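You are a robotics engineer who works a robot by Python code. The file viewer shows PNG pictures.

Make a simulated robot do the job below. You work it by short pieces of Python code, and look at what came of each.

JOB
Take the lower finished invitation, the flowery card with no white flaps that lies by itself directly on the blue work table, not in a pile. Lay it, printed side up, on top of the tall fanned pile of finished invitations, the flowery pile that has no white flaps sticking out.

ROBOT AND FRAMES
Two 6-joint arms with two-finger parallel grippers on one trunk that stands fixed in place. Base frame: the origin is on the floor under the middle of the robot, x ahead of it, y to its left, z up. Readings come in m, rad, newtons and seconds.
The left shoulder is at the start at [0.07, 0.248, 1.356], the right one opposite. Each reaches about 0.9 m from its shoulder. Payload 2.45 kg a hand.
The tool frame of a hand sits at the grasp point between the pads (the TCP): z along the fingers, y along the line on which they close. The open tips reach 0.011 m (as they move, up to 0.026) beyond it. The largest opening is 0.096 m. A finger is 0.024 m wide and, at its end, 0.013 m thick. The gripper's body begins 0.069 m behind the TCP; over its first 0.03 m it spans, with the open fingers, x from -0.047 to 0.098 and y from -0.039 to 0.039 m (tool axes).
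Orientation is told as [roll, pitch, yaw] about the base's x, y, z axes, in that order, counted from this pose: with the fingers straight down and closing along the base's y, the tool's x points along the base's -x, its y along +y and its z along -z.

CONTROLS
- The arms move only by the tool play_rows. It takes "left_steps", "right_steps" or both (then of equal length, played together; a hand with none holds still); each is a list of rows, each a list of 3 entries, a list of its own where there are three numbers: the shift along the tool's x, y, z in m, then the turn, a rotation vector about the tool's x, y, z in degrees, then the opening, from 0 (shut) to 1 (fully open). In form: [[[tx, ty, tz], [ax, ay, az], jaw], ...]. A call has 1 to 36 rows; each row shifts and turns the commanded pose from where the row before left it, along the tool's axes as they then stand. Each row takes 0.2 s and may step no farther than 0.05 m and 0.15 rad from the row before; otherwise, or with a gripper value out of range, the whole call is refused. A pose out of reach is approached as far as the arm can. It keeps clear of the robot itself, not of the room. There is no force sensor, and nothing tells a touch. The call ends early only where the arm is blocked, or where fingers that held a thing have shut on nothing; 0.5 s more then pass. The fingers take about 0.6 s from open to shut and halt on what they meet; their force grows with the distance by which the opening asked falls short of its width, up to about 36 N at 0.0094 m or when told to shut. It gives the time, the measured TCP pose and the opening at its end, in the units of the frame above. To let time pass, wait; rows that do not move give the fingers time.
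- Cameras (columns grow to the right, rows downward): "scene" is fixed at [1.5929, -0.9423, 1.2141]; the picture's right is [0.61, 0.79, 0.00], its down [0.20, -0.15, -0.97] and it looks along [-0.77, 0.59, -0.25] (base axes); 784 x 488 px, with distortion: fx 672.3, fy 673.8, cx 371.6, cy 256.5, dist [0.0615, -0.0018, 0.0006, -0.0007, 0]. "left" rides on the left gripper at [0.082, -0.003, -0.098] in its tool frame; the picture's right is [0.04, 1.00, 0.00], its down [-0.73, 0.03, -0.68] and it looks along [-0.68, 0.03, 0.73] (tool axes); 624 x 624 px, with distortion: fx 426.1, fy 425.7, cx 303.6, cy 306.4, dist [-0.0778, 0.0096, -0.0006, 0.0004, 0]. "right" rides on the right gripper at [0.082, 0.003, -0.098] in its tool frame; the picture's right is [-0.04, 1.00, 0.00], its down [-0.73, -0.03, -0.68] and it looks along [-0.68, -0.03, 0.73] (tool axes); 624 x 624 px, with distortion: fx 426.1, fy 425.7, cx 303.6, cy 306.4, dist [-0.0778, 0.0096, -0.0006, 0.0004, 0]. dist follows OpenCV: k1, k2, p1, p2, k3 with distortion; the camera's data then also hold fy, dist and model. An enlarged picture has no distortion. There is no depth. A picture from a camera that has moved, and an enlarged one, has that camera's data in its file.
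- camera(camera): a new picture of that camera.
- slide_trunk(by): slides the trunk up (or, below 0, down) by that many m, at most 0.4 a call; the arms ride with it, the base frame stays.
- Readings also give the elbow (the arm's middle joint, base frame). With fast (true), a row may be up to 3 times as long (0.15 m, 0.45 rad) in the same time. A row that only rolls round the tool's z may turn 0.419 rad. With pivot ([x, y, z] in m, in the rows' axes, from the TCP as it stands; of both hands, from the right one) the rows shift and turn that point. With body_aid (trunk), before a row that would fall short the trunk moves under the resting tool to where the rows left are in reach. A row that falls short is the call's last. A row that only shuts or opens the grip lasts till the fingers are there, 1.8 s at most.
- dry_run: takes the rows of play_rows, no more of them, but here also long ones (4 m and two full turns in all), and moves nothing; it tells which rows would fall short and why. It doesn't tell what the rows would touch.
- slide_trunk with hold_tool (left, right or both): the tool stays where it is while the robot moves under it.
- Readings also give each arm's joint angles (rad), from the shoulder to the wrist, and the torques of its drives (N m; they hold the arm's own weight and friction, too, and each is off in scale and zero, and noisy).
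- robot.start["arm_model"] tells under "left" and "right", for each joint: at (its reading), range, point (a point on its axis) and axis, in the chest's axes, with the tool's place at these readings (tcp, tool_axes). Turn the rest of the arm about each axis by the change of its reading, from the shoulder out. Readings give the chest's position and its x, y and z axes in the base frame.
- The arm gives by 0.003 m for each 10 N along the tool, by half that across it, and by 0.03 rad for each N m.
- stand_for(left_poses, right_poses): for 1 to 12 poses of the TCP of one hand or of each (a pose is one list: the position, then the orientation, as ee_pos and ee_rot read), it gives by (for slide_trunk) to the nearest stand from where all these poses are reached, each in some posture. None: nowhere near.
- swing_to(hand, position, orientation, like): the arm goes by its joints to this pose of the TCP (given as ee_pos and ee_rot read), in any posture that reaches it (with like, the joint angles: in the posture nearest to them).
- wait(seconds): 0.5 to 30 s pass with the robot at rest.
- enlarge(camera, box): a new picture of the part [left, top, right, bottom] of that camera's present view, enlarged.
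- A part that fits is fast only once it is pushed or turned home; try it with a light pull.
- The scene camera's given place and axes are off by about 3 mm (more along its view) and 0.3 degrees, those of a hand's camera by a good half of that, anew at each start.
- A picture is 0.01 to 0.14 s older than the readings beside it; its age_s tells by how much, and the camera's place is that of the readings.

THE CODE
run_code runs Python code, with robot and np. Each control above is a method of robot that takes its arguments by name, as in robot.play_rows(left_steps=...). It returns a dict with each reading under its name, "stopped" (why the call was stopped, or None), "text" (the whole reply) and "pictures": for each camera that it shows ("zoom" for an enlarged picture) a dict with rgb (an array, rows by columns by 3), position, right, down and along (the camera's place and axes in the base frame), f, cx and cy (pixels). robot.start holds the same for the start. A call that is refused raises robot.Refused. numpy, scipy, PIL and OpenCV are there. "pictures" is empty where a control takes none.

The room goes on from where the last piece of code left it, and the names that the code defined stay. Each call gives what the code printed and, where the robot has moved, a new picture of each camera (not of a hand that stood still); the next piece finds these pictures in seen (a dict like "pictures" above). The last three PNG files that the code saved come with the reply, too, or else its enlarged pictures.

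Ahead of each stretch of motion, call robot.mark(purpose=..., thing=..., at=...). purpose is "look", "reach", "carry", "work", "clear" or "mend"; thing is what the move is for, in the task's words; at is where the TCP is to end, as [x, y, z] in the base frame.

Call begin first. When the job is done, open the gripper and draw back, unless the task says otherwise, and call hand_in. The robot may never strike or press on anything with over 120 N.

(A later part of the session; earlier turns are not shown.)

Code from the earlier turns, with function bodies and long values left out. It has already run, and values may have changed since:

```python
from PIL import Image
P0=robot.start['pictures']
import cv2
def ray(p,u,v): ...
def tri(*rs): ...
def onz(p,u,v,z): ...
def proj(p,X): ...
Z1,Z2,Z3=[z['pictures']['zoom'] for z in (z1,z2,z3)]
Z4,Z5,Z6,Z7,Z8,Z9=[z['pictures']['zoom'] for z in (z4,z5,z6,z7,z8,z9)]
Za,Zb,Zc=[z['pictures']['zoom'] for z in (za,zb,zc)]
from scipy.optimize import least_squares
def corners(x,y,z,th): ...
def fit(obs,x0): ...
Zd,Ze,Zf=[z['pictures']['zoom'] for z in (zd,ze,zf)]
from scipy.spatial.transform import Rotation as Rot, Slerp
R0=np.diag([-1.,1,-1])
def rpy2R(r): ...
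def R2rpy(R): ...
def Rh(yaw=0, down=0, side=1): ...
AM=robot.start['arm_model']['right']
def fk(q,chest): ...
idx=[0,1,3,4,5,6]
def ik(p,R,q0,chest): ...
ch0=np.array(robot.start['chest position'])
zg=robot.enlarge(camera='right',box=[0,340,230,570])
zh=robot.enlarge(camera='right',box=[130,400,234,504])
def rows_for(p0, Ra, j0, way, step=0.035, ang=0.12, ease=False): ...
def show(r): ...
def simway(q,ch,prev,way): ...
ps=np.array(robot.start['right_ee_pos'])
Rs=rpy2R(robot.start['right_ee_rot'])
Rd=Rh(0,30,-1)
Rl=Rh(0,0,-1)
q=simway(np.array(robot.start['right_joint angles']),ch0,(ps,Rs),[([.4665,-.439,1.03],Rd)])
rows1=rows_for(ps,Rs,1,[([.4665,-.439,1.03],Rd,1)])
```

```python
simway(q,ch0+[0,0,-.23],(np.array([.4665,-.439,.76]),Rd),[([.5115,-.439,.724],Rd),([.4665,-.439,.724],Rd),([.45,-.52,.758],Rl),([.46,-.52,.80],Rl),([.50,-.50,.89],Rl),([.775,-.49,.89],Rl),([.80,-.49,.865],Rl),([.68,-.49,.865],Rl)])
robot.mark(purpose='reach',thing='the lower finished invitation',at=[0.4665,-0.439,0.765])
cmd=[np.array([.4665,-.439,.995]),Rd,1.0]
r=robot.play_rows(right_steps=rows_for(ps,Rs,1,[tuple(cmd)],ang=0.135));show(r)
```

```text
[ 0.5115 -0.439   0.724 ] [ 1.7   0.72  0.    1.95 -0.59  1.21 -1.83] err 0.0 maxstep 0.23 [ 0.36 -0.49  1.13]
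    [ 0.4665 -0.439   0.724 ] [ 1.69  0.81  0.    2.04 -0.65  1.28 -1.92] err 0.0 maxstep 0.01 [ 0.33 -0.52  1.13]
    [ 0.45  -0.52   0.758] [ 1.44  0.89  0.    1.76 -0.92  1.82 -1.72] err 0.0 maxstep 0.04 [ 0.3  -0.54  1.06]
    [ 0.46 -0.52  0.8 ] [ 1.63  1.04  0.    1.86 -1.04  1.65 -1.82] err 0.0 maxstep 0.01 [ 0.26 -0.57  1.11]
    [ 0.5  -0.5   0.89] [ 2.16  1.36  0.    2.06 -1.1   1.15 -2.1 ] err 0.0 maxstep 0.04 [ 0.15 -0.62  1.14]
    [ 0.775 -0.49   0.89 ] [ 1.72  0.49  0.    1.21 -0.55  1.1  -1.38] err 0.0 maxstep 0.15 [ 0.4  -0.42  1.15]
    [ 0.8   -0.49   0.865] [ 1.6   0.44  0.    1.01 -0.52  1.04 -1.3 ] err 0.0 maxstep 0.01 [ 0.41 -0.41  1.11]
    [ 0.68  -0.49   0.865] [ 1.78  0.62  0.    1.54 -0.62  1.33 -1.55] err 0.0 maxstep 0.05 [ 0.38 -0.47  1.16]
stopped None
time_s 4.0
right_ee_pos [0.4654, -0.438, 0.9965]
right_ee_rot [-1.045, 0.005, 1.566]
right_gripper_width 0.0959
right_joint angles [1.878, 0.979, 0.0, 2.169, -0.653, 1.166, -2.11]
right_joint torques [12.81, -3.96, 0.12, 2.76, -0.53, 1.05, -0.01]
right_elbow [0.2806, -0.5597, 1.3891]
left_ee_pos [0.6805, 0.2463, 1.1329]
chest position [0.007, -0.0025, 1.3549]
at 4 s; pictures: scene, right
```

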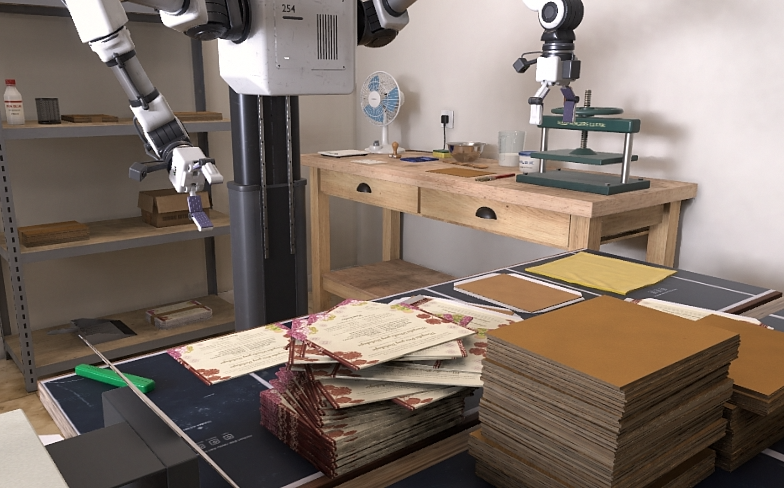

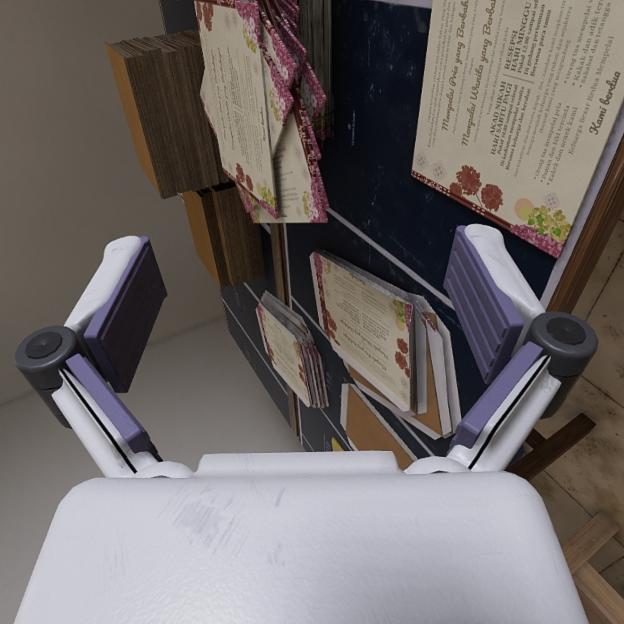

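```python
P1=dict(seen)
Y1=robot.enlarge(camera='right',box=[190,0,340,130])['pictures']['zoom']
Y2=robot.enlarge(camera='right',box=[195,100,340,235])['pictures']['zoom']
Y3=robot.enlarge(camera='right',box=[400,60,624,284])['pictures']['zoom']
```

```text
at 4 s; pictures: 024_zoom.png, 025_zoom.png, 026_zoom.png
```

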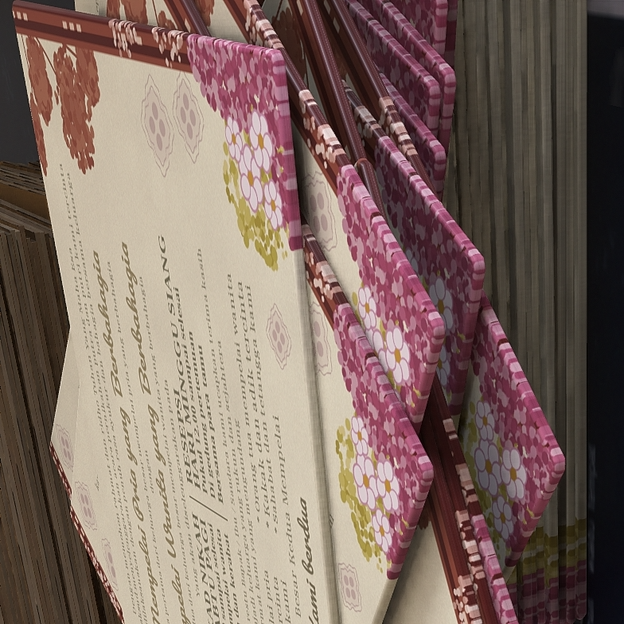

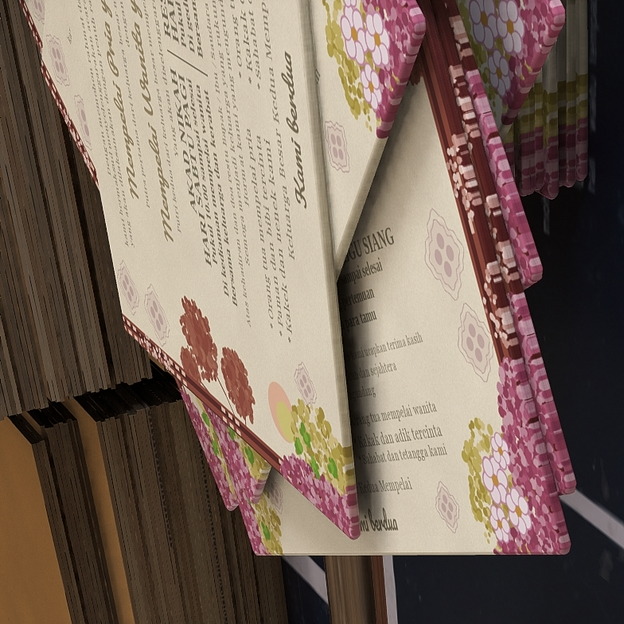

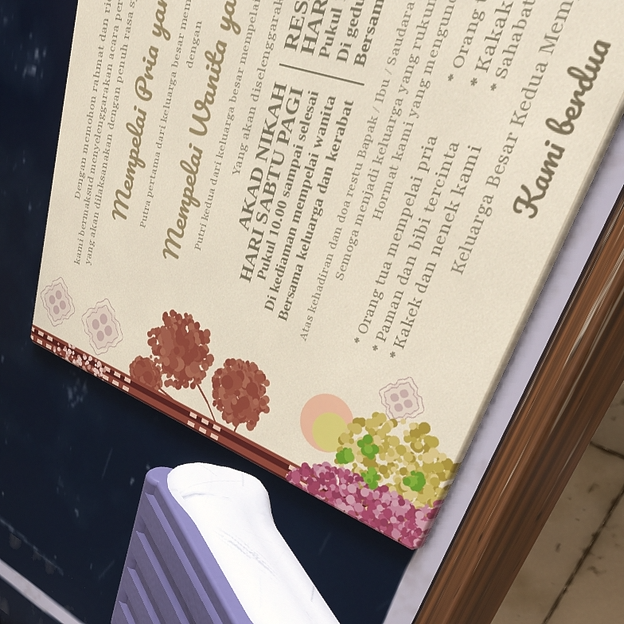

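```python
print('card dia', tri(ray(Y3,403,399),ray(Z9,57,409)),tri(ray(Y3,403,399),ray(Z6,697,65)),tri(ray(Y3,403,399),ray(Z6,697,65),ray(Z9,57,409)))
print('card dia far', tri(ray(Y3,57,301),ray(Z3,449,330)),tri(ray(Y3,101,326),ray(Z3,449,306)))
print('pile top')
for a,b in [((Y1,187,104),(Za,243,264)),((Y1,158,125),(Za,292,281)),((Y1,279,336),(Za,286,198)),((Y2,305,384),(Zb,185,124)),((Y2,155,314),(Zb,478,205)),((Y2,128,286),(Zb,530,229)),((Y1,277,48),(Za,103,226)),((Y1,15,3),(Za,455,405)),((Y2,125,328),(Zb,608,224)),((Y2,351,539),(Zb,230,86))]:
    print(tri(ray(*a),ray(*b)))
print('others')
for a,b in [((Y1,420,462),(Za,217,143)),((Y1,433,322),(Za,135,167)),((Y2,558,553),(Za,412,66)),((Y2,475,342),(Za,380,113))]:
    print(tri(ray(*a),ray(*b)))
print('thick',onz(Y1,308,380,.862),ray(Y1,321,380))
o,d=ray(Y1,321,380);X=onz(Y1,308,380,.862);print(o+d*(X[0]-o[0])/d[0])
```

```text
card dia (array([ 0.5262, -0.3673,  0.7543]), [0.0018502797858315201, 0.0018502797858316786]) (array([ 0.5229, -0.3709,  0.7638]), [6.612465099798923e-05, 6.612465099808438e-05]) (array([ 0.521 , -0.3697,  0.762 ]), [0.002690542192718542, 0.0009059557449048064, 0.002804793522048573])
card dia far (array([ 0.6645, -0.3459,  0.7527]), [0.0016033629317764684, 0.001603362931776488]) (array([ 0.6368, -0.3477,  0.7572]), [0.001757691182934042, 0.0017576911829342084])
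pile top
(array([ 0.8321, -0.4606,  0.8621]), [0.0015101946294425199, 0.0015101946294424917])
(array([ 0.8509, -0.4553,  0.8621]), [0.0006740317160477218, 0.0006740317160477188])
(array([ 0.793 , -0.4193,  0.8618]), [0.0011510455442388485, 0.0011510455442387392])
(array([ 0.8033, -0.2939,  0.861 ]), [0.0023313004982609565, 0.0023313004982608637])
(array([ 0.9172, -0.272 ,  0.8614]), [0.0024224134122113813, 0.0024224134122112252])
(array([ 0.9405, -0.2731,  0.861 ]), [0.002306394221273535, 0.0023063942212736516])
(array([ 0.7786, -0.4753,  0.8616]), [0.0008912337573769956, 0.0008912337573770708])
(array([ 0.9504, -0.4723,  0.8617]), [0.002412285178235994, 0.0024122851782360935])
(array([ 0.9531, -0.2534,  0.8611]), [0.003017686821286716, 0.0030176868212867638])
(array([ 0.7819, -0.2564,  0.8611]), [0.0019930874457892035, 0.001993087445789113])
others
(array([ 0.7309, -0.405 ,  0.8591]), [0.0014132676642368682, 0.0014132676642369527])
(array([ 0.7264, -0.4328,  0.8562]), [0.0008762830721220907, 0.000876283072122065])
(array([ 0.6875, -0.2964,  0.852 ]), [0.001989679772276966, 0.0019896797722770638])
(array([ 0.7225, -0.3349,  0.8521]), [0.0017966153111590142, 0.0017966153111590656])
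thick [ 0.7766 -0.4139  0.862 ] (array([ 0.3789, -0.5191,  1.0443]), array([ 0.881 ,  0.2341, -0.4112]))
[ 0.7766 -0.4134  0.8587]
at 4 s; pictures: none, as the robot has not moved
```

```python
r=robot.slide_trunk(by=-0.23);show(r)
```

```text
stopped None
time_s 7.0
right_ee_pos [0.4643, -0.4395, 0.7677]
right_ee_rot [-1.045, 0.003, 1.566]
right_gripper_width 0.0959
right_joint angles [1.887, 0.986, 0.0, 2.169, -0.651, 1.157, -2.117]
right_joint torques [12.14, -4.19, 0.03, 2.38, -0.65, 1.12, -0.01]
right_elbow [0.2771, -0.5603, 1.1579]
left_ee_pos [0.68, 0.2475, 0.9034]
chest position [0.0037, -0.0015, 1.1239]
at 7 s; pictures: scene, right, left
```

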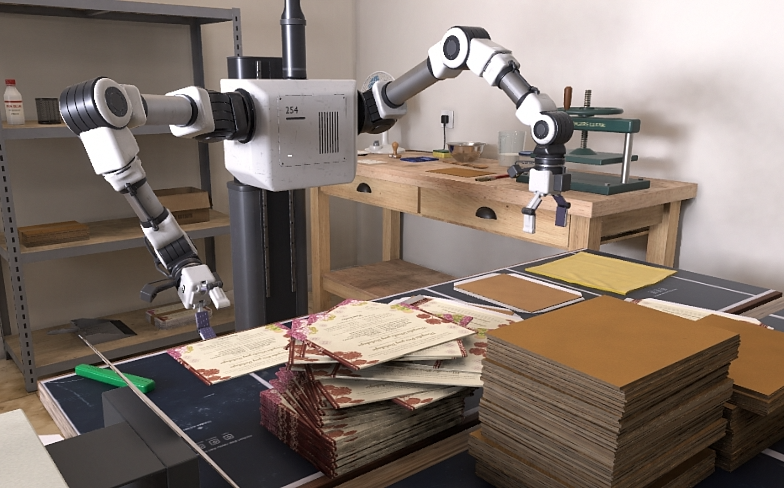

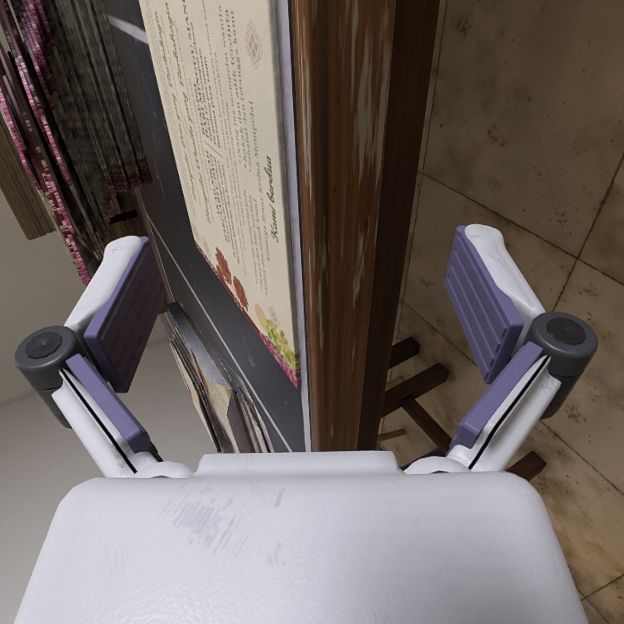

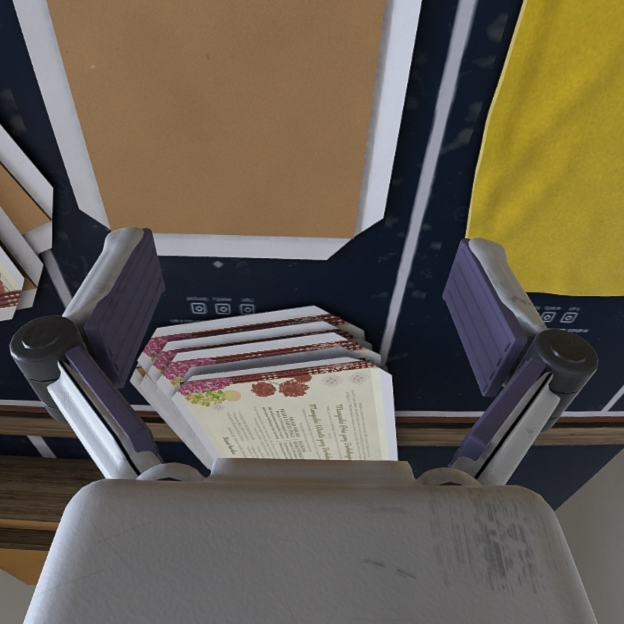

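```python
P2=dict(seen);p=P2['right'];print(p['position'])
def xz(p,u,v):
    o,d=ray(p,u,v);return o[[0,2]],d[[0,2]]/np.linalg.norm(d[[0,2]])
def inter(a,b):
    t=np.linalg.solve(np.c_[a[1],-b[1]],b[0]-a[0]);return a[0]+t[0]*a[1]
for n,uv in [('card edge',(283,190)),('blue edge',(296,190)),('wood top',(305,190)),('wood bottom',(381,190)),('rail bottom',(416,190))]:
    o,d=xz(p,*uv);print(n,np.degrees(np.arctan2(d[1],d[0])),[ (x,round(o[1]+d[1]/d[0]*(x-o[0]),4)) for x in (.485,.492,.5,.52,.54,.56)])
X1=robot.enlarge(camera='right',box=[225,270,355,400])['pictures']['zoom']
X2=robot.enlarge(camera='right',box=[220,0,460,240])['pictures']['zoom']
X3=robot.enlarge(camera='right',box=[70,220,250,400])['pictures']['zoom']
```

```text
[ 0.379  -0.5197  0.8134]
card edge -25.885730842221047 [(0.485, np.float64(0.762)), (0.492, np.float64(0.7586)), (0.5, np.float64(0.7547)), (0.52, np.float64(0.745)), (0.54, np.float64(0.7353)), (0.56, np.float64(0.7256))]
blue edge -27.781813513138864 [(0.485, np.float64(0.7576)), (0.492, np.float64(0.7539)), (0.5, np.float64(0.7497)), (0.52, np.float64(0.7391)), (0.54, np.float64(0.7286)), (0.56, np.float64(0.718))]
wood top -29.097392206352954 [(0.485, np.float64(0.7544)), (0.492, np.float64(0.7505)), (0.5, np.float64(0.7461)), (0.52, np.float64(0.7349)), (0.54, np.float64(0.7238)), (0.56, np.float64(0.7127))]
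wood bottom -40.134193418973574 [(0.485, np.float64(0.724)), (0.492, np.float64(0.7181)), (0.5, np.float64(0.7114)), (0.52, np.float64(0.6945)), (0.54, np.float64(0.6777)), (0.56, np.float64(0.6608))]
rail bottom -45.05640097252056 [(0.485, np.float64(0.7072)), (0.492, np.float64(0.7002)), (0.5, np.float64(0.6922)), (0.52, np.float64(0.6721)), (0.54, np.float64(0.6521)), (0.56, np.float64(0.632))]
at 7 s; pictures: 029_zoom.png, 030_zoom.png, 031_zoom.png
```

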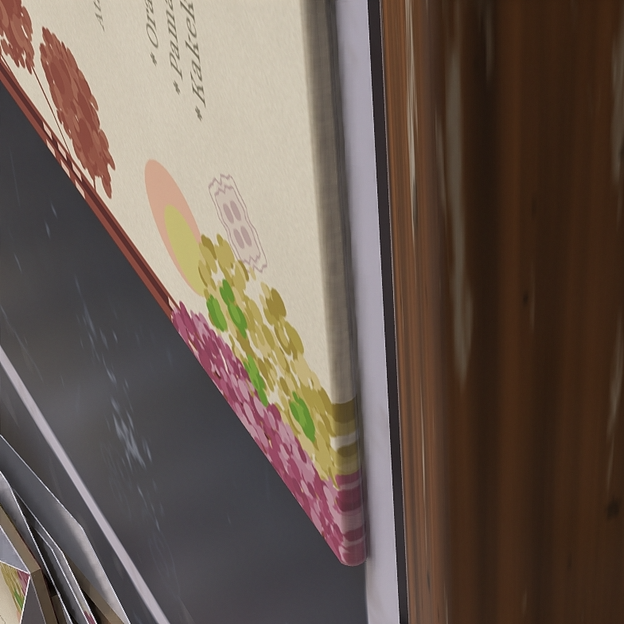

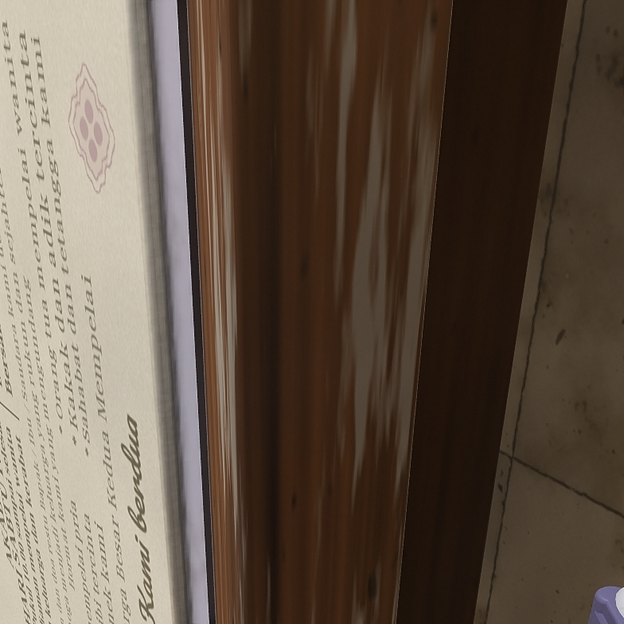

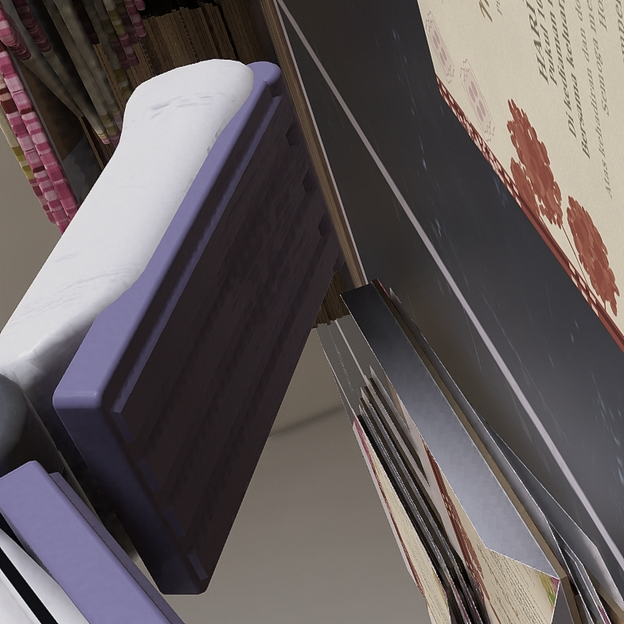

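```python
print('dia L',tri(ray(X1,236,222),ray(Y3,403,399)),tri(ray(X1,236,222),ray(Z9,57,409)),tri(ray(X1,236,222),ray(Z6,697,65)))
print('dia R',tri(ray(X2,91,128),ray(Z5,450,335)),tri(ray(X2,91,128),ray(Z6,301,152)))
print('dia far',tri(ray(X3,476,101),ray(Y3,101,326)),tri(ray(X3,476,101),ray(Z3,449,306)))
for n,a,b,c in [('card top edge',(X2,148,300),(Y3,540,270),(Z5,450,279)),('blue top edge',(X2,192,300),(Y3,540,350),(Z5,450,245)),('wood top',(X2,236,300),(Y3,560,365),(Z5,450,203)),('wood bottom',(X2,424,300),(Y3,600,440),(Z5,450,111))]:
    print(n,inter(xz(*a),xz(*b)),inter(xz(*a),xz(*c)))
# pad tips in the tool frame as the camera sees them
Rm=rpy2R(r['right_ee_rot']);pm=np.array(r['right_ee_pos'])
def tool_on_x(p,u,v,x):
    o,d=ray(p,u,v);o=Rm.T@(o-pm);d=Rm.T@d;return o+d*(x-o[0])/d[0]
print('upper tip',tool_on_x(X3,280,66,.012),tool_on_x(X3,341,258,-.012),'heel',tool_on_x(X3,105,408,.012),tool_on_x(X3,207,592,-.012))
print('lower tip',tool_on_x(p,457,227,.012),tool_on_x(p,444,283,-.012),'heel',tool_on_x(p,506,328,.012),tool_on_x(p,485,384,-.012))
print('back',tool_on_x(p,502,235,.008),tool_on_x(p,598,345,.013),tool_on_x(p,565,330,.015))
```

```text
dia L (array([ 0.53  , -0.3645,  0.751 ]), [0.0005960229811461491, 0.0005960229811462768]) (array([ 0.5264, -0.3684,  0.7522]), [0.00046731438104447026, 0.00046731438104457337]) (array([ 0.521 , -0.3718,  0.7587]), [0.004619722814723528, 0.004619722814723367])
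dia R (array([ 0.5167, -0.494 ,  0.7532]), [0.00022989144793248616, 0.00022989144793250966]) (array([ 0.5054, -0.4949,  0.7587]), [0.0012421678625331525, 0.001242167862533197])
dia far (array([ 0.6445, -0.343 ,  0.7512]), [0.00029706345529781803, 0.0002970634552977756]) (array([ 0.6387, -0.3476,  0.7529]), [0.0004856344455389443, 0.00048563444553900346])
card top edge [0.5103 0.7503] [0.5029 0.7538]
blue top edge [0.5033 0.7473] [0.4977 0.7503]
wood top [0.499  0.7433] [0.4889 0.7492]
wood bottom [0.4905 0.7198] [0.4878 0.722 ]
upper tip [ 0.012  -0.0461  0.0106] [-0.012  -0.0473  0.0122] heel [ 0.012  -0.0467 -0.0307] [-0.012  -0.0483 -0.0284]
lower tip [0.012  0.0457 0.0107] [-0.012   0.0468  0.0137] heel [ 0.012   0.0457 -0.0309] [-0.012   0.0478 -0.0284]
back [0.008  0.0606 0.0119] [ 0.013   0.0632 -0.0378] [ 0.015   0.0564 -0.0349]
at 7 s; pictures: none, as the robot has not moved
```

```python
S1=robot.enlarge(camera='scene',box=[150,275,280,356])['pictures']['zoom']
X4=robot.enlarge(camera='right',box=[0,220,180,400])['pictures']['zoom']
X5=robot.enlarge(camera='right',box=[430,215,610,395])['pictures']['zoom']
```

```text
at 7 s; pictures: 032_zoom.png, 033_zoom.png, 034_zoom.png
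```

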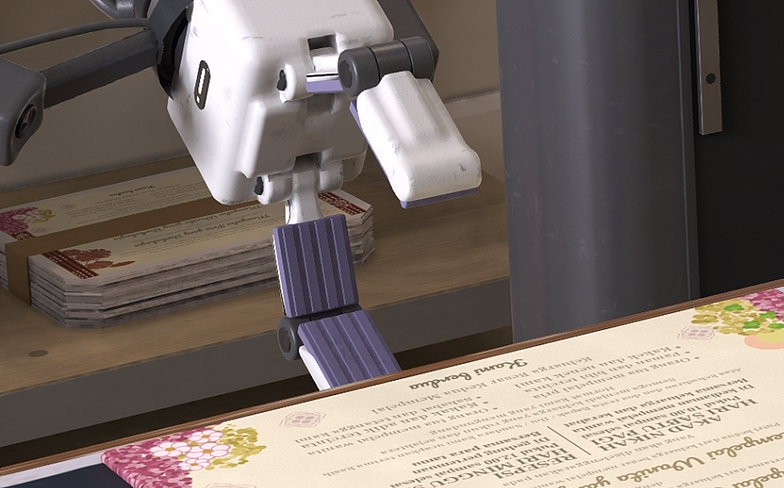

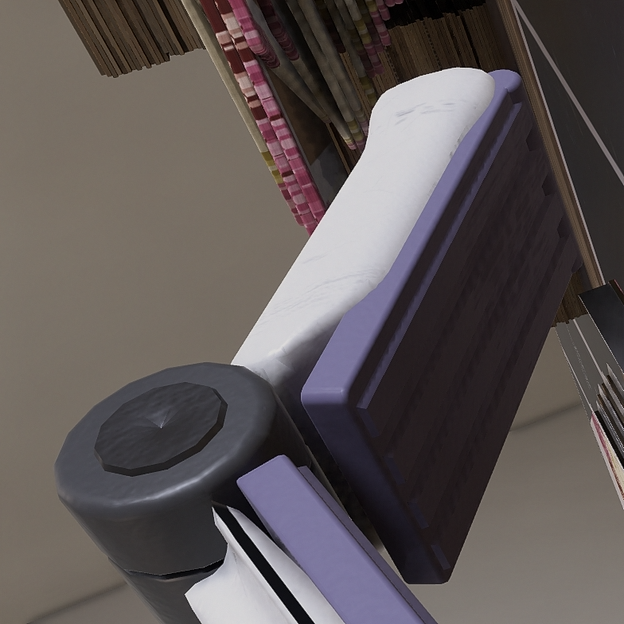

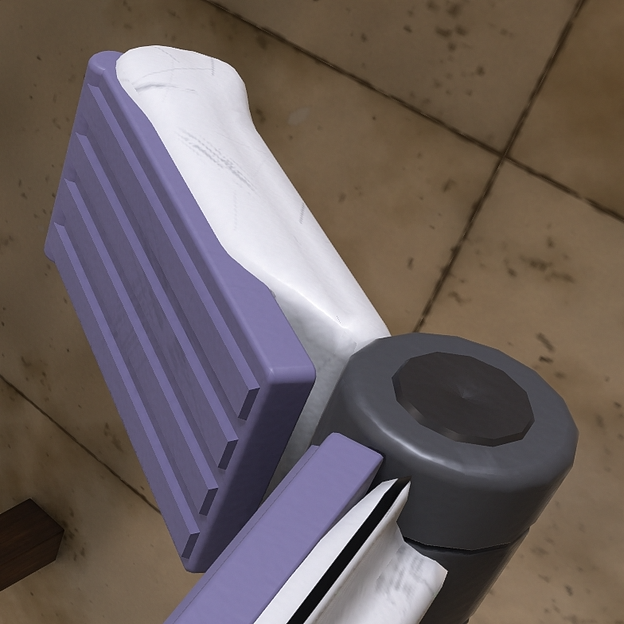

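```python
for x in (.012,-.012): print('pred tip',proj(S1,pm+Rm@np.array([x,-.0485,.011])))
print('pred cam',proj(S1,P2['right']['position']))
pr0=np.array(robot.start['right_ee_pos']);pl0=np.array(robot.start['left_ee_pos'])
print('start tips',[proj(Zd,pr0+R0@np.array([x,.048,.011])) for x in (.012,-.012)],[proj(Ze,pl0+R0@np.array([x,.048,.011])) for x in (.012,-.012)])
def adj(p,d):
    M=np.column_stack([p['right'],p['down'],p['along']]);N=M@Rot.from_rotvec(d[3:]).as_matrix()
    q=dict(p);q['position']=np.array(p['position'])+M@d[:3];q['right'],q['down'],q['along']=N.T;return q
def isscene(p): return p['position'][0]>1.5
pts={
 'cL':('c',[(X1,236,222),(Y3,403,399),(Z9,57,409),(Z6,697,65)]),
 'cR':('c',[(X2,91,128),(Z5,450,335),(Z6,301,152)]),
 'cF':('c',[(X3,476,101),(Y3,101,326),(Z3,449,306)]),
 'c1':('c',[(Z6,225,226),(Z5,278,489)]),
 'c2':('c',[(Z6,262,246),(Z5,316,562)]),
 'cA':('c',[(Z6,97,184),(Z5,139,292)]),
 'cB':('c',[(Z1,247,361),(Z3,120,351)]),
 'cD':('c',[(Z1,490,149),(Z9,282,316),(Y3,412,550),(X1,344,564)]),
 'cC':('c',[(Z3,478,343),(Y3,30,343),(X3,441,96)]),
 'p1':('p',[(Y1,187,104),(Za,243,264)]),'p2':('p',[(Y1,158,125),(Za,292,281)]),'p3':('p',[(Y1,279,336),(Za,286,198)]),
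 'p4':('p',[(Y2,305,384),(Zb,185,124)]),'p5':('p',[(Y2,155,314),(Zb,478,205)]),'p6':('p',[(Y2,128,286),(Zb,530,229)]),
 'pA':('p',[(Y1,277,48),(Za,103,226)]),'pB':('p',[(Y1,15,3),(Za,455,405)]),'pC':('p',[(Y2,125,328),(Zb,608,224)]),'pD':('p',[(Y2,351,539),(Zb,230,86)]),
 'k2':('',[(Y1,420,462),(Za,217,143)]),'k3':('',[(Y1,433,322),(Za,135,167)]),'k4':('',[(Y2,558,553),(Za,412,66)]),
 't1':('',[(Z7,156,161),(Z8,95,268)]),'t2':('',[(Z7,130,153),(Z8,68,234)]),'t3':('',[(Z7,184,174),(Z8,128,299)]),
 'kn1':('',[(S1,345,74),(X4,160,426)]),'kn2':('',[(S1,283,341),(X5,463,396)]),
}
names=list(pts);X0=np.array([tri(*[ray(*o) for o in pts[n][1]])[0] for n in names])
known=[(pm+Rm@np.array([.0115,-.049,.011]),[(S1,405,208),(X4,521,75)]),(pm+Rm@np.array([-.0115,-.049,.011]),[(S1,479,192),(X4,583,262)]),
       (pm+Rm@np.array([.0115,.049,.011]),[(X5,90,57)]),(pm+Rm@np.array([-.0115,.049,.011]),[(X5,44,250)]),
       (pr0+R0@np.array([.0115,.049,.011]),[(Zd,476,421)]),(pr0+R0@np.array([-.0115,.049,.011]),[(Zd,498,427)]),
       (pl0+R0@np.array([.0115,.049,.011]),[(Ze,428,430)]),(pl0+R0@np.array([-.0115,.049,.011]),[(Ze,466,436)])]
def res(v):
    dh,ds,zc,zp=v[:6],v[6:12],v[12],v[13];X=v[14:].reshape(-1,3);out=[]
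    def e(o,x,s0):
        oo,d=ray(adj(o[0],ds if isscene(o[0]) else dh),o[1],o[2]);return np.cross(x-oo,d)/s0
    for n,x in zip(names,X):
        for o in pts[n][1]: out.append(e(o,x,.0007))
        if pts[n][0]: out.append([(x[2]-(zc if pts[n][0]=='c' else zp))/.0004])
    for x,os_ in known:
        for o in os_: out.append(e(o,x,.001))
    out+= [dh[:3]/.0017,dh[3:]/.003,ds[:3]/np.array([.003,.003,.006]),ds[3:]/.0052]
    return np.concatenate(out)
sol=least_squares(res,np.r_[np.zeros(12),.757,.86,X0.ravel()],x_scale=.001,diff_step=None)
v=sol.x;dh,ds=v[:6],v[6:12];print(dh,ds,v[12:14],np.sqrt(np.mean(sol.fun**2)),np.abs(sol.fun).max())
BA=dict(zip(names,v[14:].reshape(-1,3)))
for n in names: print(n,BA[n])
def C(p): return adj(p,ds if isscene(p) else dh)
for n,a,c in [('card top edge',(C(X2),148,300),(C(Z5),450,279)),('blue top edge',(C(X2),192,300),(C(Z5),450,245)),('wood top',(C(X2),236,300),(C(Z5),450,203)),('wood bottom',(C(X2),424,300),(C(Z5),450,111))]:
    print(n,inter(xz(*a),xz(*c)))
```

```text
pred tip [414.8441 242.0466]
pred tip [487.5762 226.483 ]
pred cam [ 47.8066 158.3973]
start tips [array([482.8939, 445.2167]), array([503.1752, 451.0248])] [array([433.7693, 450.6358]), array([473.4666, 453.0315])]
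[ 0.0001  0.0011 -0.005   0.0011  0.0007 -0.0022] [-0.0004  0.0025 -0.0007 -0.0055  0.0036 -0.0035] [0.753  0.8573] 0.5441364692402629 2.955324190567717
cL [ 0.5259 -0.3676  0.753 ]
cR [ 0.518  -0.4952  0.7529]
cF [ 0.6406 -0.3462  0.7531]
c1 [ 0.557  -0.5353  0.753 ]
c2 [ 0.5776 -0.5323  0.7531]
cA [ 0.505  -0.5517  0.7529]
cB [ 0.6757 -0.5513  0.753 ]
cD [ 0.5056 -0.3277  0.753 ]
cC [ 0.6762 -0.3264  0.753 ]
p1 [ 0.8425 -0.4625  0.8575]
p2 [ 0.8612 -0.4572  0.8576]
p3 [ 0.8023 -0.4202  0.8572]
p4 [ 0.8099 -0.2929  0.8569]
p5 [ 0.9239 -0.2715  0.8574]
p6 [ 0.9472 -0.2728  0.8573]
pA [ 0.7893 -0.4773  0.8572]
pB [ 0.9605 -0.4748  0.8579]
pC [ 0.9596 -0.2529  0.8574]
pD [ 0.7878 -0.2547  0.8569]
k2 [ 0.7395 -0.4051  0.8535]
k3 [ 0.7356 -0.4334  0.8505]
k4 [ 0.6932 -0.294   0.8457]
t1 [ 0.4991 -0.7495  0.7494]
t2 [ 0.4911 -0.7516  0.7484]
t3 [ 0.5073 -0.7471  0.7495]
kn1 [ 0.4644 -0.4521  0.8382]
kn2 [ 0.4036 -0.4524  0.7326]
card top edge [0.5035 0.7537]
blue top edge [0.4984 0.7499]
wood top [0.4897 0.7485]
wood bottom [0.49  0.719]
at 7 s; pictures: none, as the robot has not moved
```

```python
tipU=np.array([0,-.048,.011])
def tcp_for(P,R,off): return np.array(P)-R@off
def cur(r): return np.array(r['right_ee_pos']),rpy2R(r['right_ee_rot'])
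pm,Rm=cur(r)
g1=tcp_for([.550,-.439,.766],Rd,tipU);g2=tcp_for([.554,-.439,.756],Rd,tipU);g3=tcp_for([.554,-.439,.7515],Rd,tipU)
robot.mark(purpose='reach',thing='the lower finished invitation',at=g3.tolist())
r=robot.play_rows(right_steps=rows_for(pm,Rm,1,[(g1,Rd,1,4),(g2,Rd,1,1),(g3,Rd,1,2)]));show(r)
pm,Rm=cur(r);print(g3,'tip',pm+Rm@tipU)
robot.enlarge(camera='right',box=[90,200,220,330])
robot.enlarge(camera='scene',box=[160,305,290,386])
```

```text
stopped None
time_s 8.6
right_ee_pos [0.5219, -0.4376, 0.7163]
right_ee_rot [-1.049, -0.002, 1.576]
right_gripper_width 0.0959
right_joint angles [1.689, 0.689, 0.0, 1.918, -0.581, 1.213, -1.805]
right_joint torques [14.12, -1.38, 0.06, 1.7, -0.27, 0.47, -0.01]
right_elbow [0.3619, -0.4868, 1.1294]
left_ee_pos [0.6796, 0.2475, 0.9022]
chest position [0.0036, -0.0009, 1.1252]
[ 0.5205 -0.439   0.7154] tip [ 0.5554 -0.4375  0.7524]
at 9 s; pictures: scene, right, 036_zoom.png, 037_zoom.png
```

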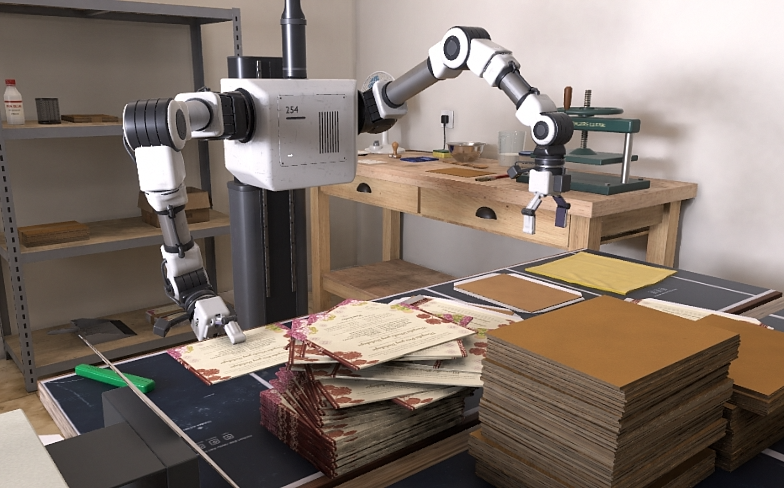

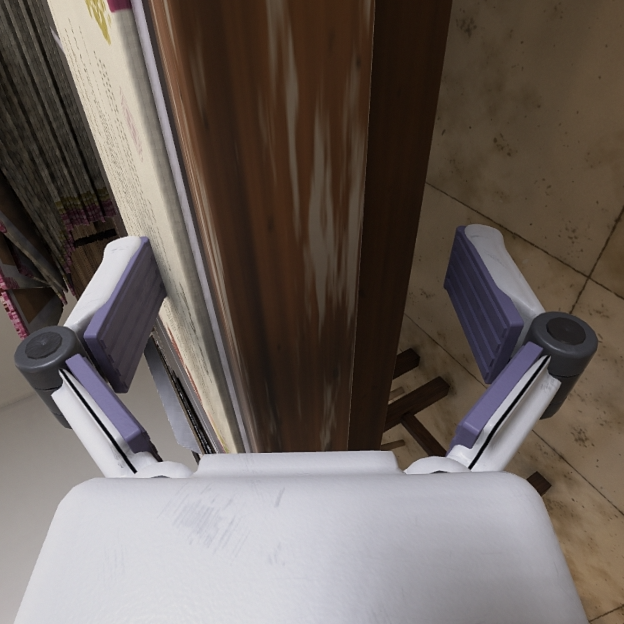

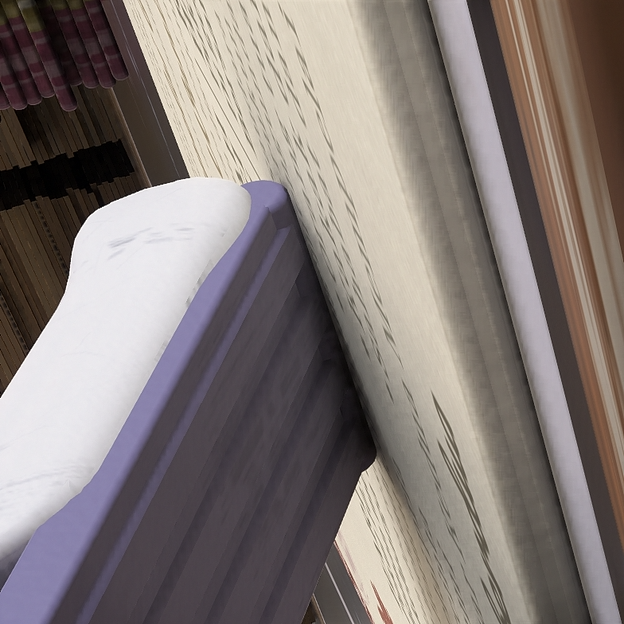

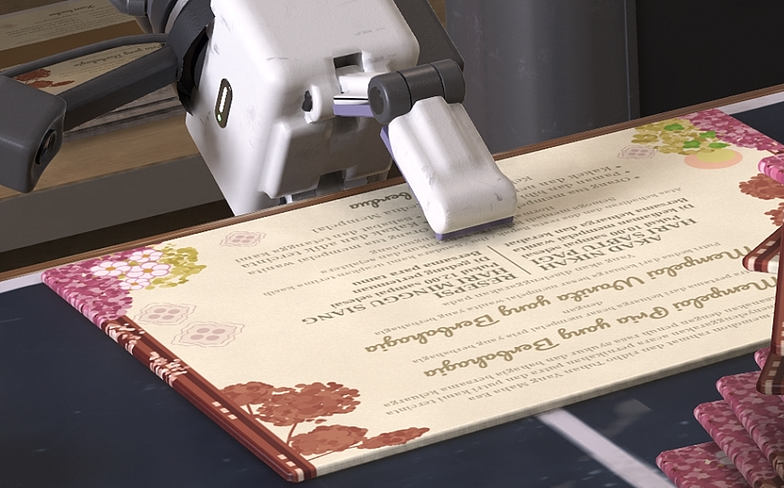

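```python
g4=pm+np.array([-.047,0,-.0008])
robot.mark(purpose='work',thing='the lower finished invitation',at=g4.tolist())
r=robot.play_rows(right_steps=rows_for(pm,Rd,1,[(pm+np.array([-.003,0,-.0008]),Rd,1,1),(g4+np.array([.004,0,0]),Rd,1,5),(g4,Rd,1,1)]));show(r)
pm,Rm=cur(r);print('tip',pm+Rm@tipU)
V1=robot.enlarge(camera='right',box=[60,150,400,490])['pictures']['zoom']
S2=robot.enlarge(camera='scene',box=[145,305,285,386])['pictures']['zoom']
```

```text
stopped None
time_s 10.4
right_ee_pos [0.4769, -0.4374, 0.7157]
right_ee_rot [-1.053, 0.0, 1.575]
right_gripper_width 0.0959
right_joint angles [1.665, 0.777, 0.0, 2.011, -0.644, 1.3, -1.888]
right_joint torques [10.64, 0.31, 0.14, 3.58, 0.01, -0.54, -0.06]
right_elbow [0.3396, -0.5112, 1.1231]
left_ee_pos [0.6797, 0.2479, 0.9017]
chest position [0.0034, -0.0004, 1.1251]
tip [ 0.5102 -0.4373  0.752 ]
at 10 s; pictures: scene, right, 040_zoom.png, 041_zoom.png
```

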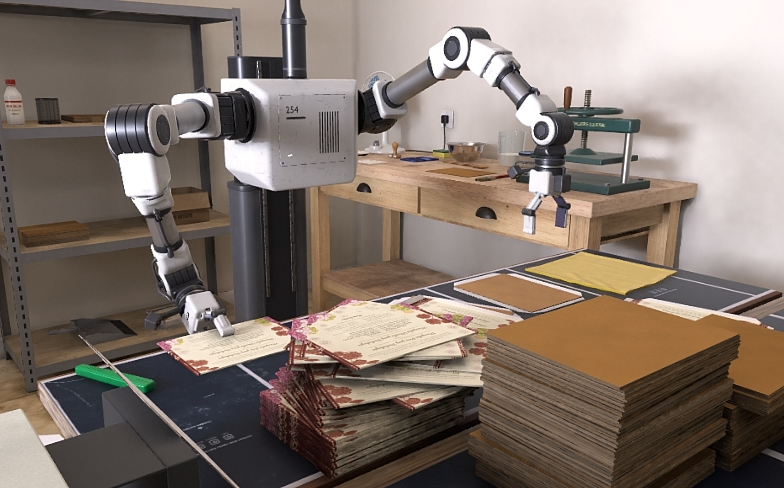

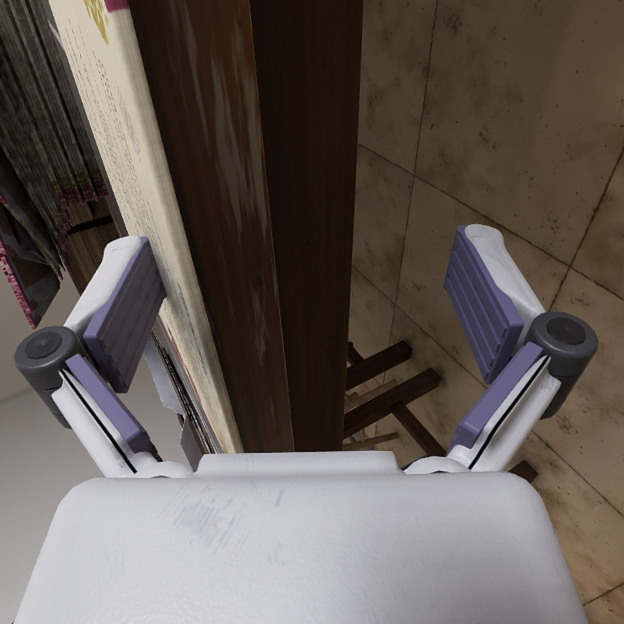

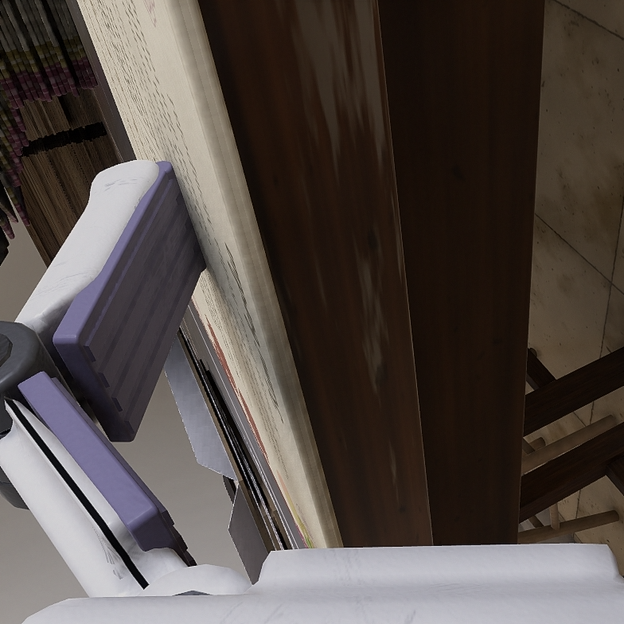

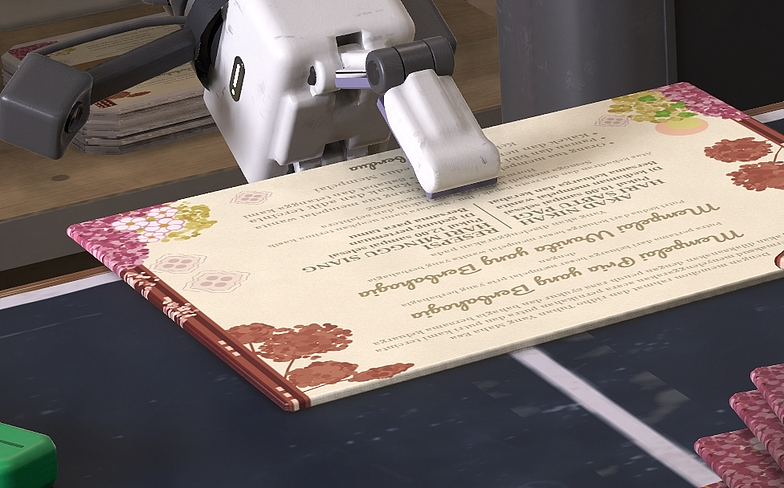

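```python
for uv in [(66,227),(289,404),(685,82)]: print(onz(C(S2),*uv,.753))
W,H=.223,.171
def rect_from_AB(A,B):
    u=(B-A)[:2];u/=np.linalg.norm(u);w=np.array([-u[1],u[0]]);a=A[:2]
    return np.array([a,a+H*u,a+H*u+W*w,a+W*w])
zt=.8573;t=.0033
L={}
L[1]=np.array([BA[k][:2] for k in ('pA','pB','pC','pD')])
for k,a,b,z in [(2,(216,142),(167,344),zt-t),(3,(134,166),(112,376),zt-2*t),(4,(410,64),(88,305),zt-3*t)]:
    A=onz(C(Za),*a,z);B=onz(C(Za),*b,z);print(k,A,B,np.linalg.norm(A-B));L[k]=rect_from_AB(A,B)
for n in (5,6,7,8,10): print(n,onz(C(Za),102,408,zt-(n-1)*t),onz(C(Y1),474,258,zt-(n-1)*t),onz(C(Y1),554,458,zt-(n-1)*t),onz(C(Za),216,456,zt-(n-1)*t))
img=np.full((800,800,3),255,np.uint8)
def px(p): return (int(400+(-.40-p[1])*1800),int(400-(p[0]-.83)*1800))
def poly(Q,c,th=1): cv2.polylines(img,[np.array([px(q) for q in Q])],True,c,th)
for k,c in zip((1,2,3,4),((0,0,0),(200,0,0),(0,150,0),(200,150,0))): poly(L[k],c,2)
b=[onz(C(Z2),*uv,.75) for uv in ((110,337),(280,466))];poly(rect_from_AB(*b),(170,170,170));print('base',rect_from_AB(*b).mean(0),'top',L[1].mean(0))
cc=np.array([.862,-.398]);off=-.085
poly(corners(*cc,0,0),(0,0,255),2)
tip=cc+[-H/2+.022,off];poly([tip+[0,.012],tip+[0,-.012],tip+[-.095,-.012],tip+[-.095,.012]],(255,0,255),2)
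poly([tip+[-.095,.047],tip+[-.095,-.098],tip+[-.125,-.098],tip+[-.125,.047]],(255,0,255),2)
Image.fromarray(img).save('map.png')
```

```text
[ 0.4622 -0.5522  0.753 ]
[ 0.6311 -0.551   0.753 ]
[ 0.461  -0.3279  0.753 ]
2 [ 0.7398 -0.4058  0.854 ] [ 0.8706 -0.5052  0.854 ] 0.16424249650178038
3 [ 0.7354 -0.4339  0.8507] [ 0.8736 -0.5245  0.8507] 0.16521998770490323
4 [ 0.6962 -0.2974  0.8474] [ 0.8194 -0.5002  0.8474] 0.23730650064640854
5 [ 0.8771 -0.5299  0.8441] [ 0.7286 -0.4453  0.8441] [ 0.6976 -0.4137  0.8441] [ 0.921  -0.5218  0.8441]
6 [ 0.8707 -0.5262  0.8408] [ 0.7344 -0.4441  0.8408] [ 0.7029 -0.4119  0.8408] [ 0.915  -0.518   0.8408]
7 [ 0.8643 -0.5225  0.8375] [ 0.7401 -0.4428  0.8375] [ 0.7081 -0.4101  0.8375] [ 0.9089 -0.5142  0.8375]
8 [ 0.8578 -0.5188  0.8342] [ 0.7459 -0.4416  0.8342] [ 0.7134 -0.4084  0.8342] [ 0.9029 -0.5105  0.8342]
10 [ 0.845  -0.5114  0.8276] [ 0.7574 -0.4391  0.8276] [ 0.7239 -0.4049  0.8276] [ 0.8908 -0.5029  0.8276]
base [ 0.9127 -0.4316] top [ 0.8743 -0.3649]
at 10 s; pictures: map.png
```

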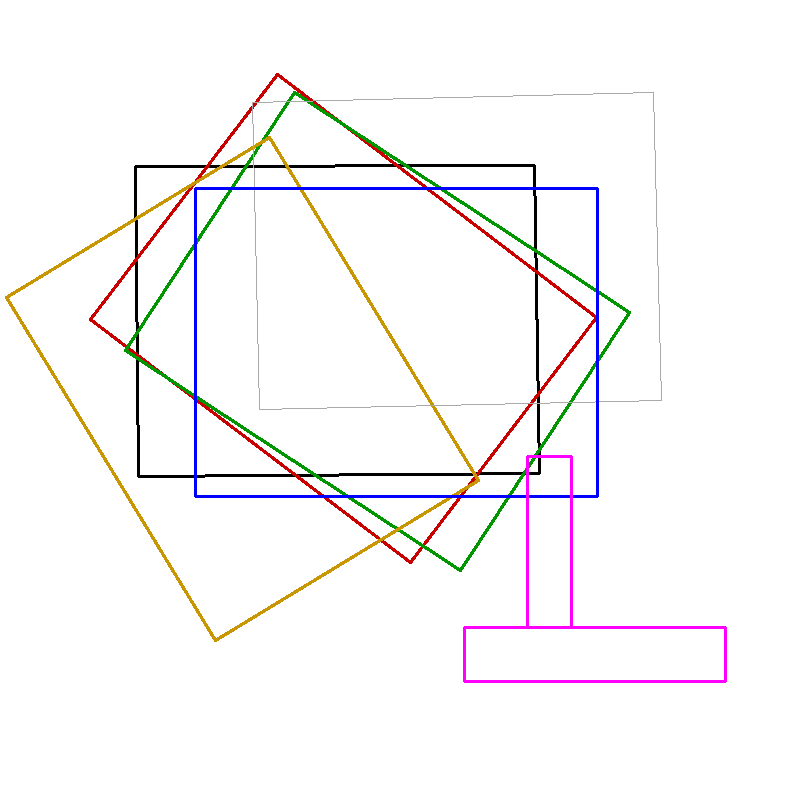

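```python
gp=np.array([.457,-.536,.752])
robot.mark(purpose='reach',thing='the lower finished invitation',at=gp.tolist())
r=robot.play_rows(right_steps=rows_for(pm,Rm,1,[(pm+np.array([-.001,0,.010]),Rh(0,28,-1),1,1),(gp,Rl,.3,6)]));show(r)
pm,Rm=cur(r)
V2=robot.enlarge(camera='right',box=[180,110,440,370])['pictures']['zoom']
S3=robot.enlarge(camera='scene',box=[110,295,250,382])['pictures']['zoom']
```

```text
stopped None
time_s 12.3
right_ee_pos [0.4555, -0.537, 0.7518]
right_ee_rot [-1.569, -0.002, 1.574]
right_gripper_width 0.0288
right_joint angles [1.426, 0.902, 0.0, 1.698, -0.925, 1.794, -1.672]
right_joint torques [11.76, 2.09, 0.14, 1.24, -0.2, 1.46, -0.04]
right_elbow [0.296, -0.5431, 1.0625]
left_ee_pos [0.6798, 0.2474, 0.9018]
chest position [0.0045, -0.0018, 1.1259]
at 12 s; pictures: scene, right, 044_zoom.png, 045_zoom.png
```

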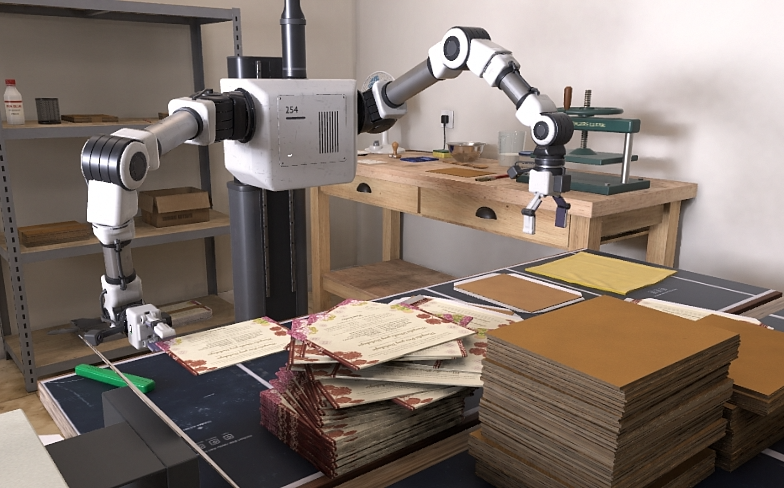

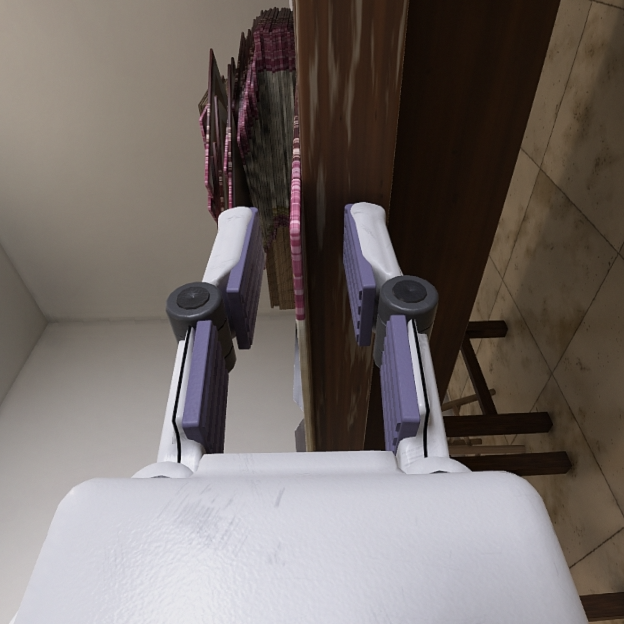

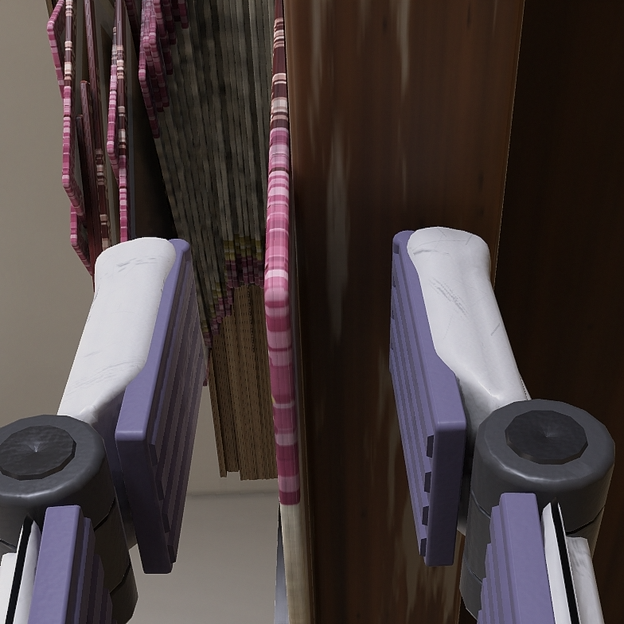

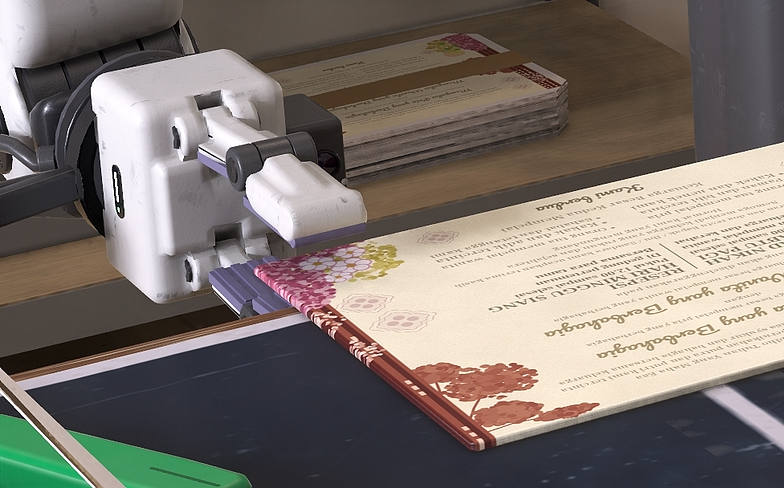

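```python
for nm,pp in (('raw',V2),('cal',C(V2))):
    print(nm,'upper tip',tool_on_x(pp,191,243,.0115),'lower tip',tool_on_x(pp,392,236,.0115),'card corner',tool_on_x(pp,265,292,.0152),tool_on_x(pp,290,292,.0152),'card far along edge',tool_on_x(pp,290,503,-.04))
print(onz(C(S3),254,268,.753),proj(C(S3),pm+Rm@np.array([.0115,-.0154,.024])))
```

```text
raw upper tip [ 0.0115 -0.0123  0.0213] lower tip [0.0115 0.0146 0.0212] card corner [ 0.0152 -0.0017  0.0028] [0.0152 0.0012 0.0026] card far along edge [-0.04   -0.0013  0.0233]
cal upper tip [ 0.0115 -0.0128  0.0217] lower tip [0.0115 0.0153 0.0218] card corner [ 0.0152 -0.0017  0.0028] [0.0152 0.0013 0.0026] card far along edge [-0.04   -0.0011  0.0219]
[ 0.4617 -0.5547  0.753 ] [290.4634 238.6646]
at 12 s; pictures: none, as the robot has not moved
```

```python
gp=pm+np.array([.0025,0,.0018])
r=robot.play_rows(right_steps=rows_for(pm,Rl,.3,[(gp,Rl,.15,2),(gp,Rl,0,1)]));show(r)
if 0.0005<r['right_gripper_width']<0.006 or r['stopped'] is None:
    robot.mark(purpose='carry',thing='the lower finished invitation',at=[0.773,-0.497,0.860])
    r=robot.play_rows(right_steps=rows_for(gp,Rl,0,[(gp+[0,0,.008],Rl,0,1),(gp+[.002,.002,.03],Rl,0,1),(gp+[.022,.012,.115],Rl,0,3),(gp+[.035,.015,.135],Rl,0,1)]));show(r)
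pm,Rm=cur(r)
V3=robot.enlarge(camera='right',box=[80,0,540,460])['pictures']['zoom']
S4=robot.enlarge(camera='scene',box=[110,220,340,363])['pictures']['zoom']
```

```text
stopped None
time_s 13.5
right_ee_pos [0.4574, -0.5372, 0.7515]
right_ee_rot [-1.567, -0.001, 1.573]
right_gripper_width 0.0034
right_joint angles [1.435, 0.904, 0.0, 1.7, -0.925, 1.787, -1.674]
right_joint torques [11.29, 1.93, 0.09, 0.91, -0.14, 1.22, 0.02]
right_elbow [0.2974, -0.5401, 1.065]
left_ee_pos [0.6798, 0.2476, 0.9018]
chest position [0.0044, -0.0014, 1.1259]
stopped None
time_s 15.4
right_ee_pos [0.4816, -0.5227, 0.8659]
right_ee_rot [-1.57, 0.001, 1.572]
right_gripper_width 0.0034
right_joint angles [2.225, 1.555, 0.0, 2.002, -1.25, 0.993, -2.096]
right_joint torques [6.43, -9.22, 0.07, 2.54, -0.62, 1.42, 0.05]
right_elbow [0.094, -0.623, 1.1027]
left_ee_pos [0.6797, 0.2476, 0.9018]
chest position [0.0032, -0.002, 1.1245]
at 15 s; pictures: scene, right, 049_zoom.png, 050_zoom.png
```

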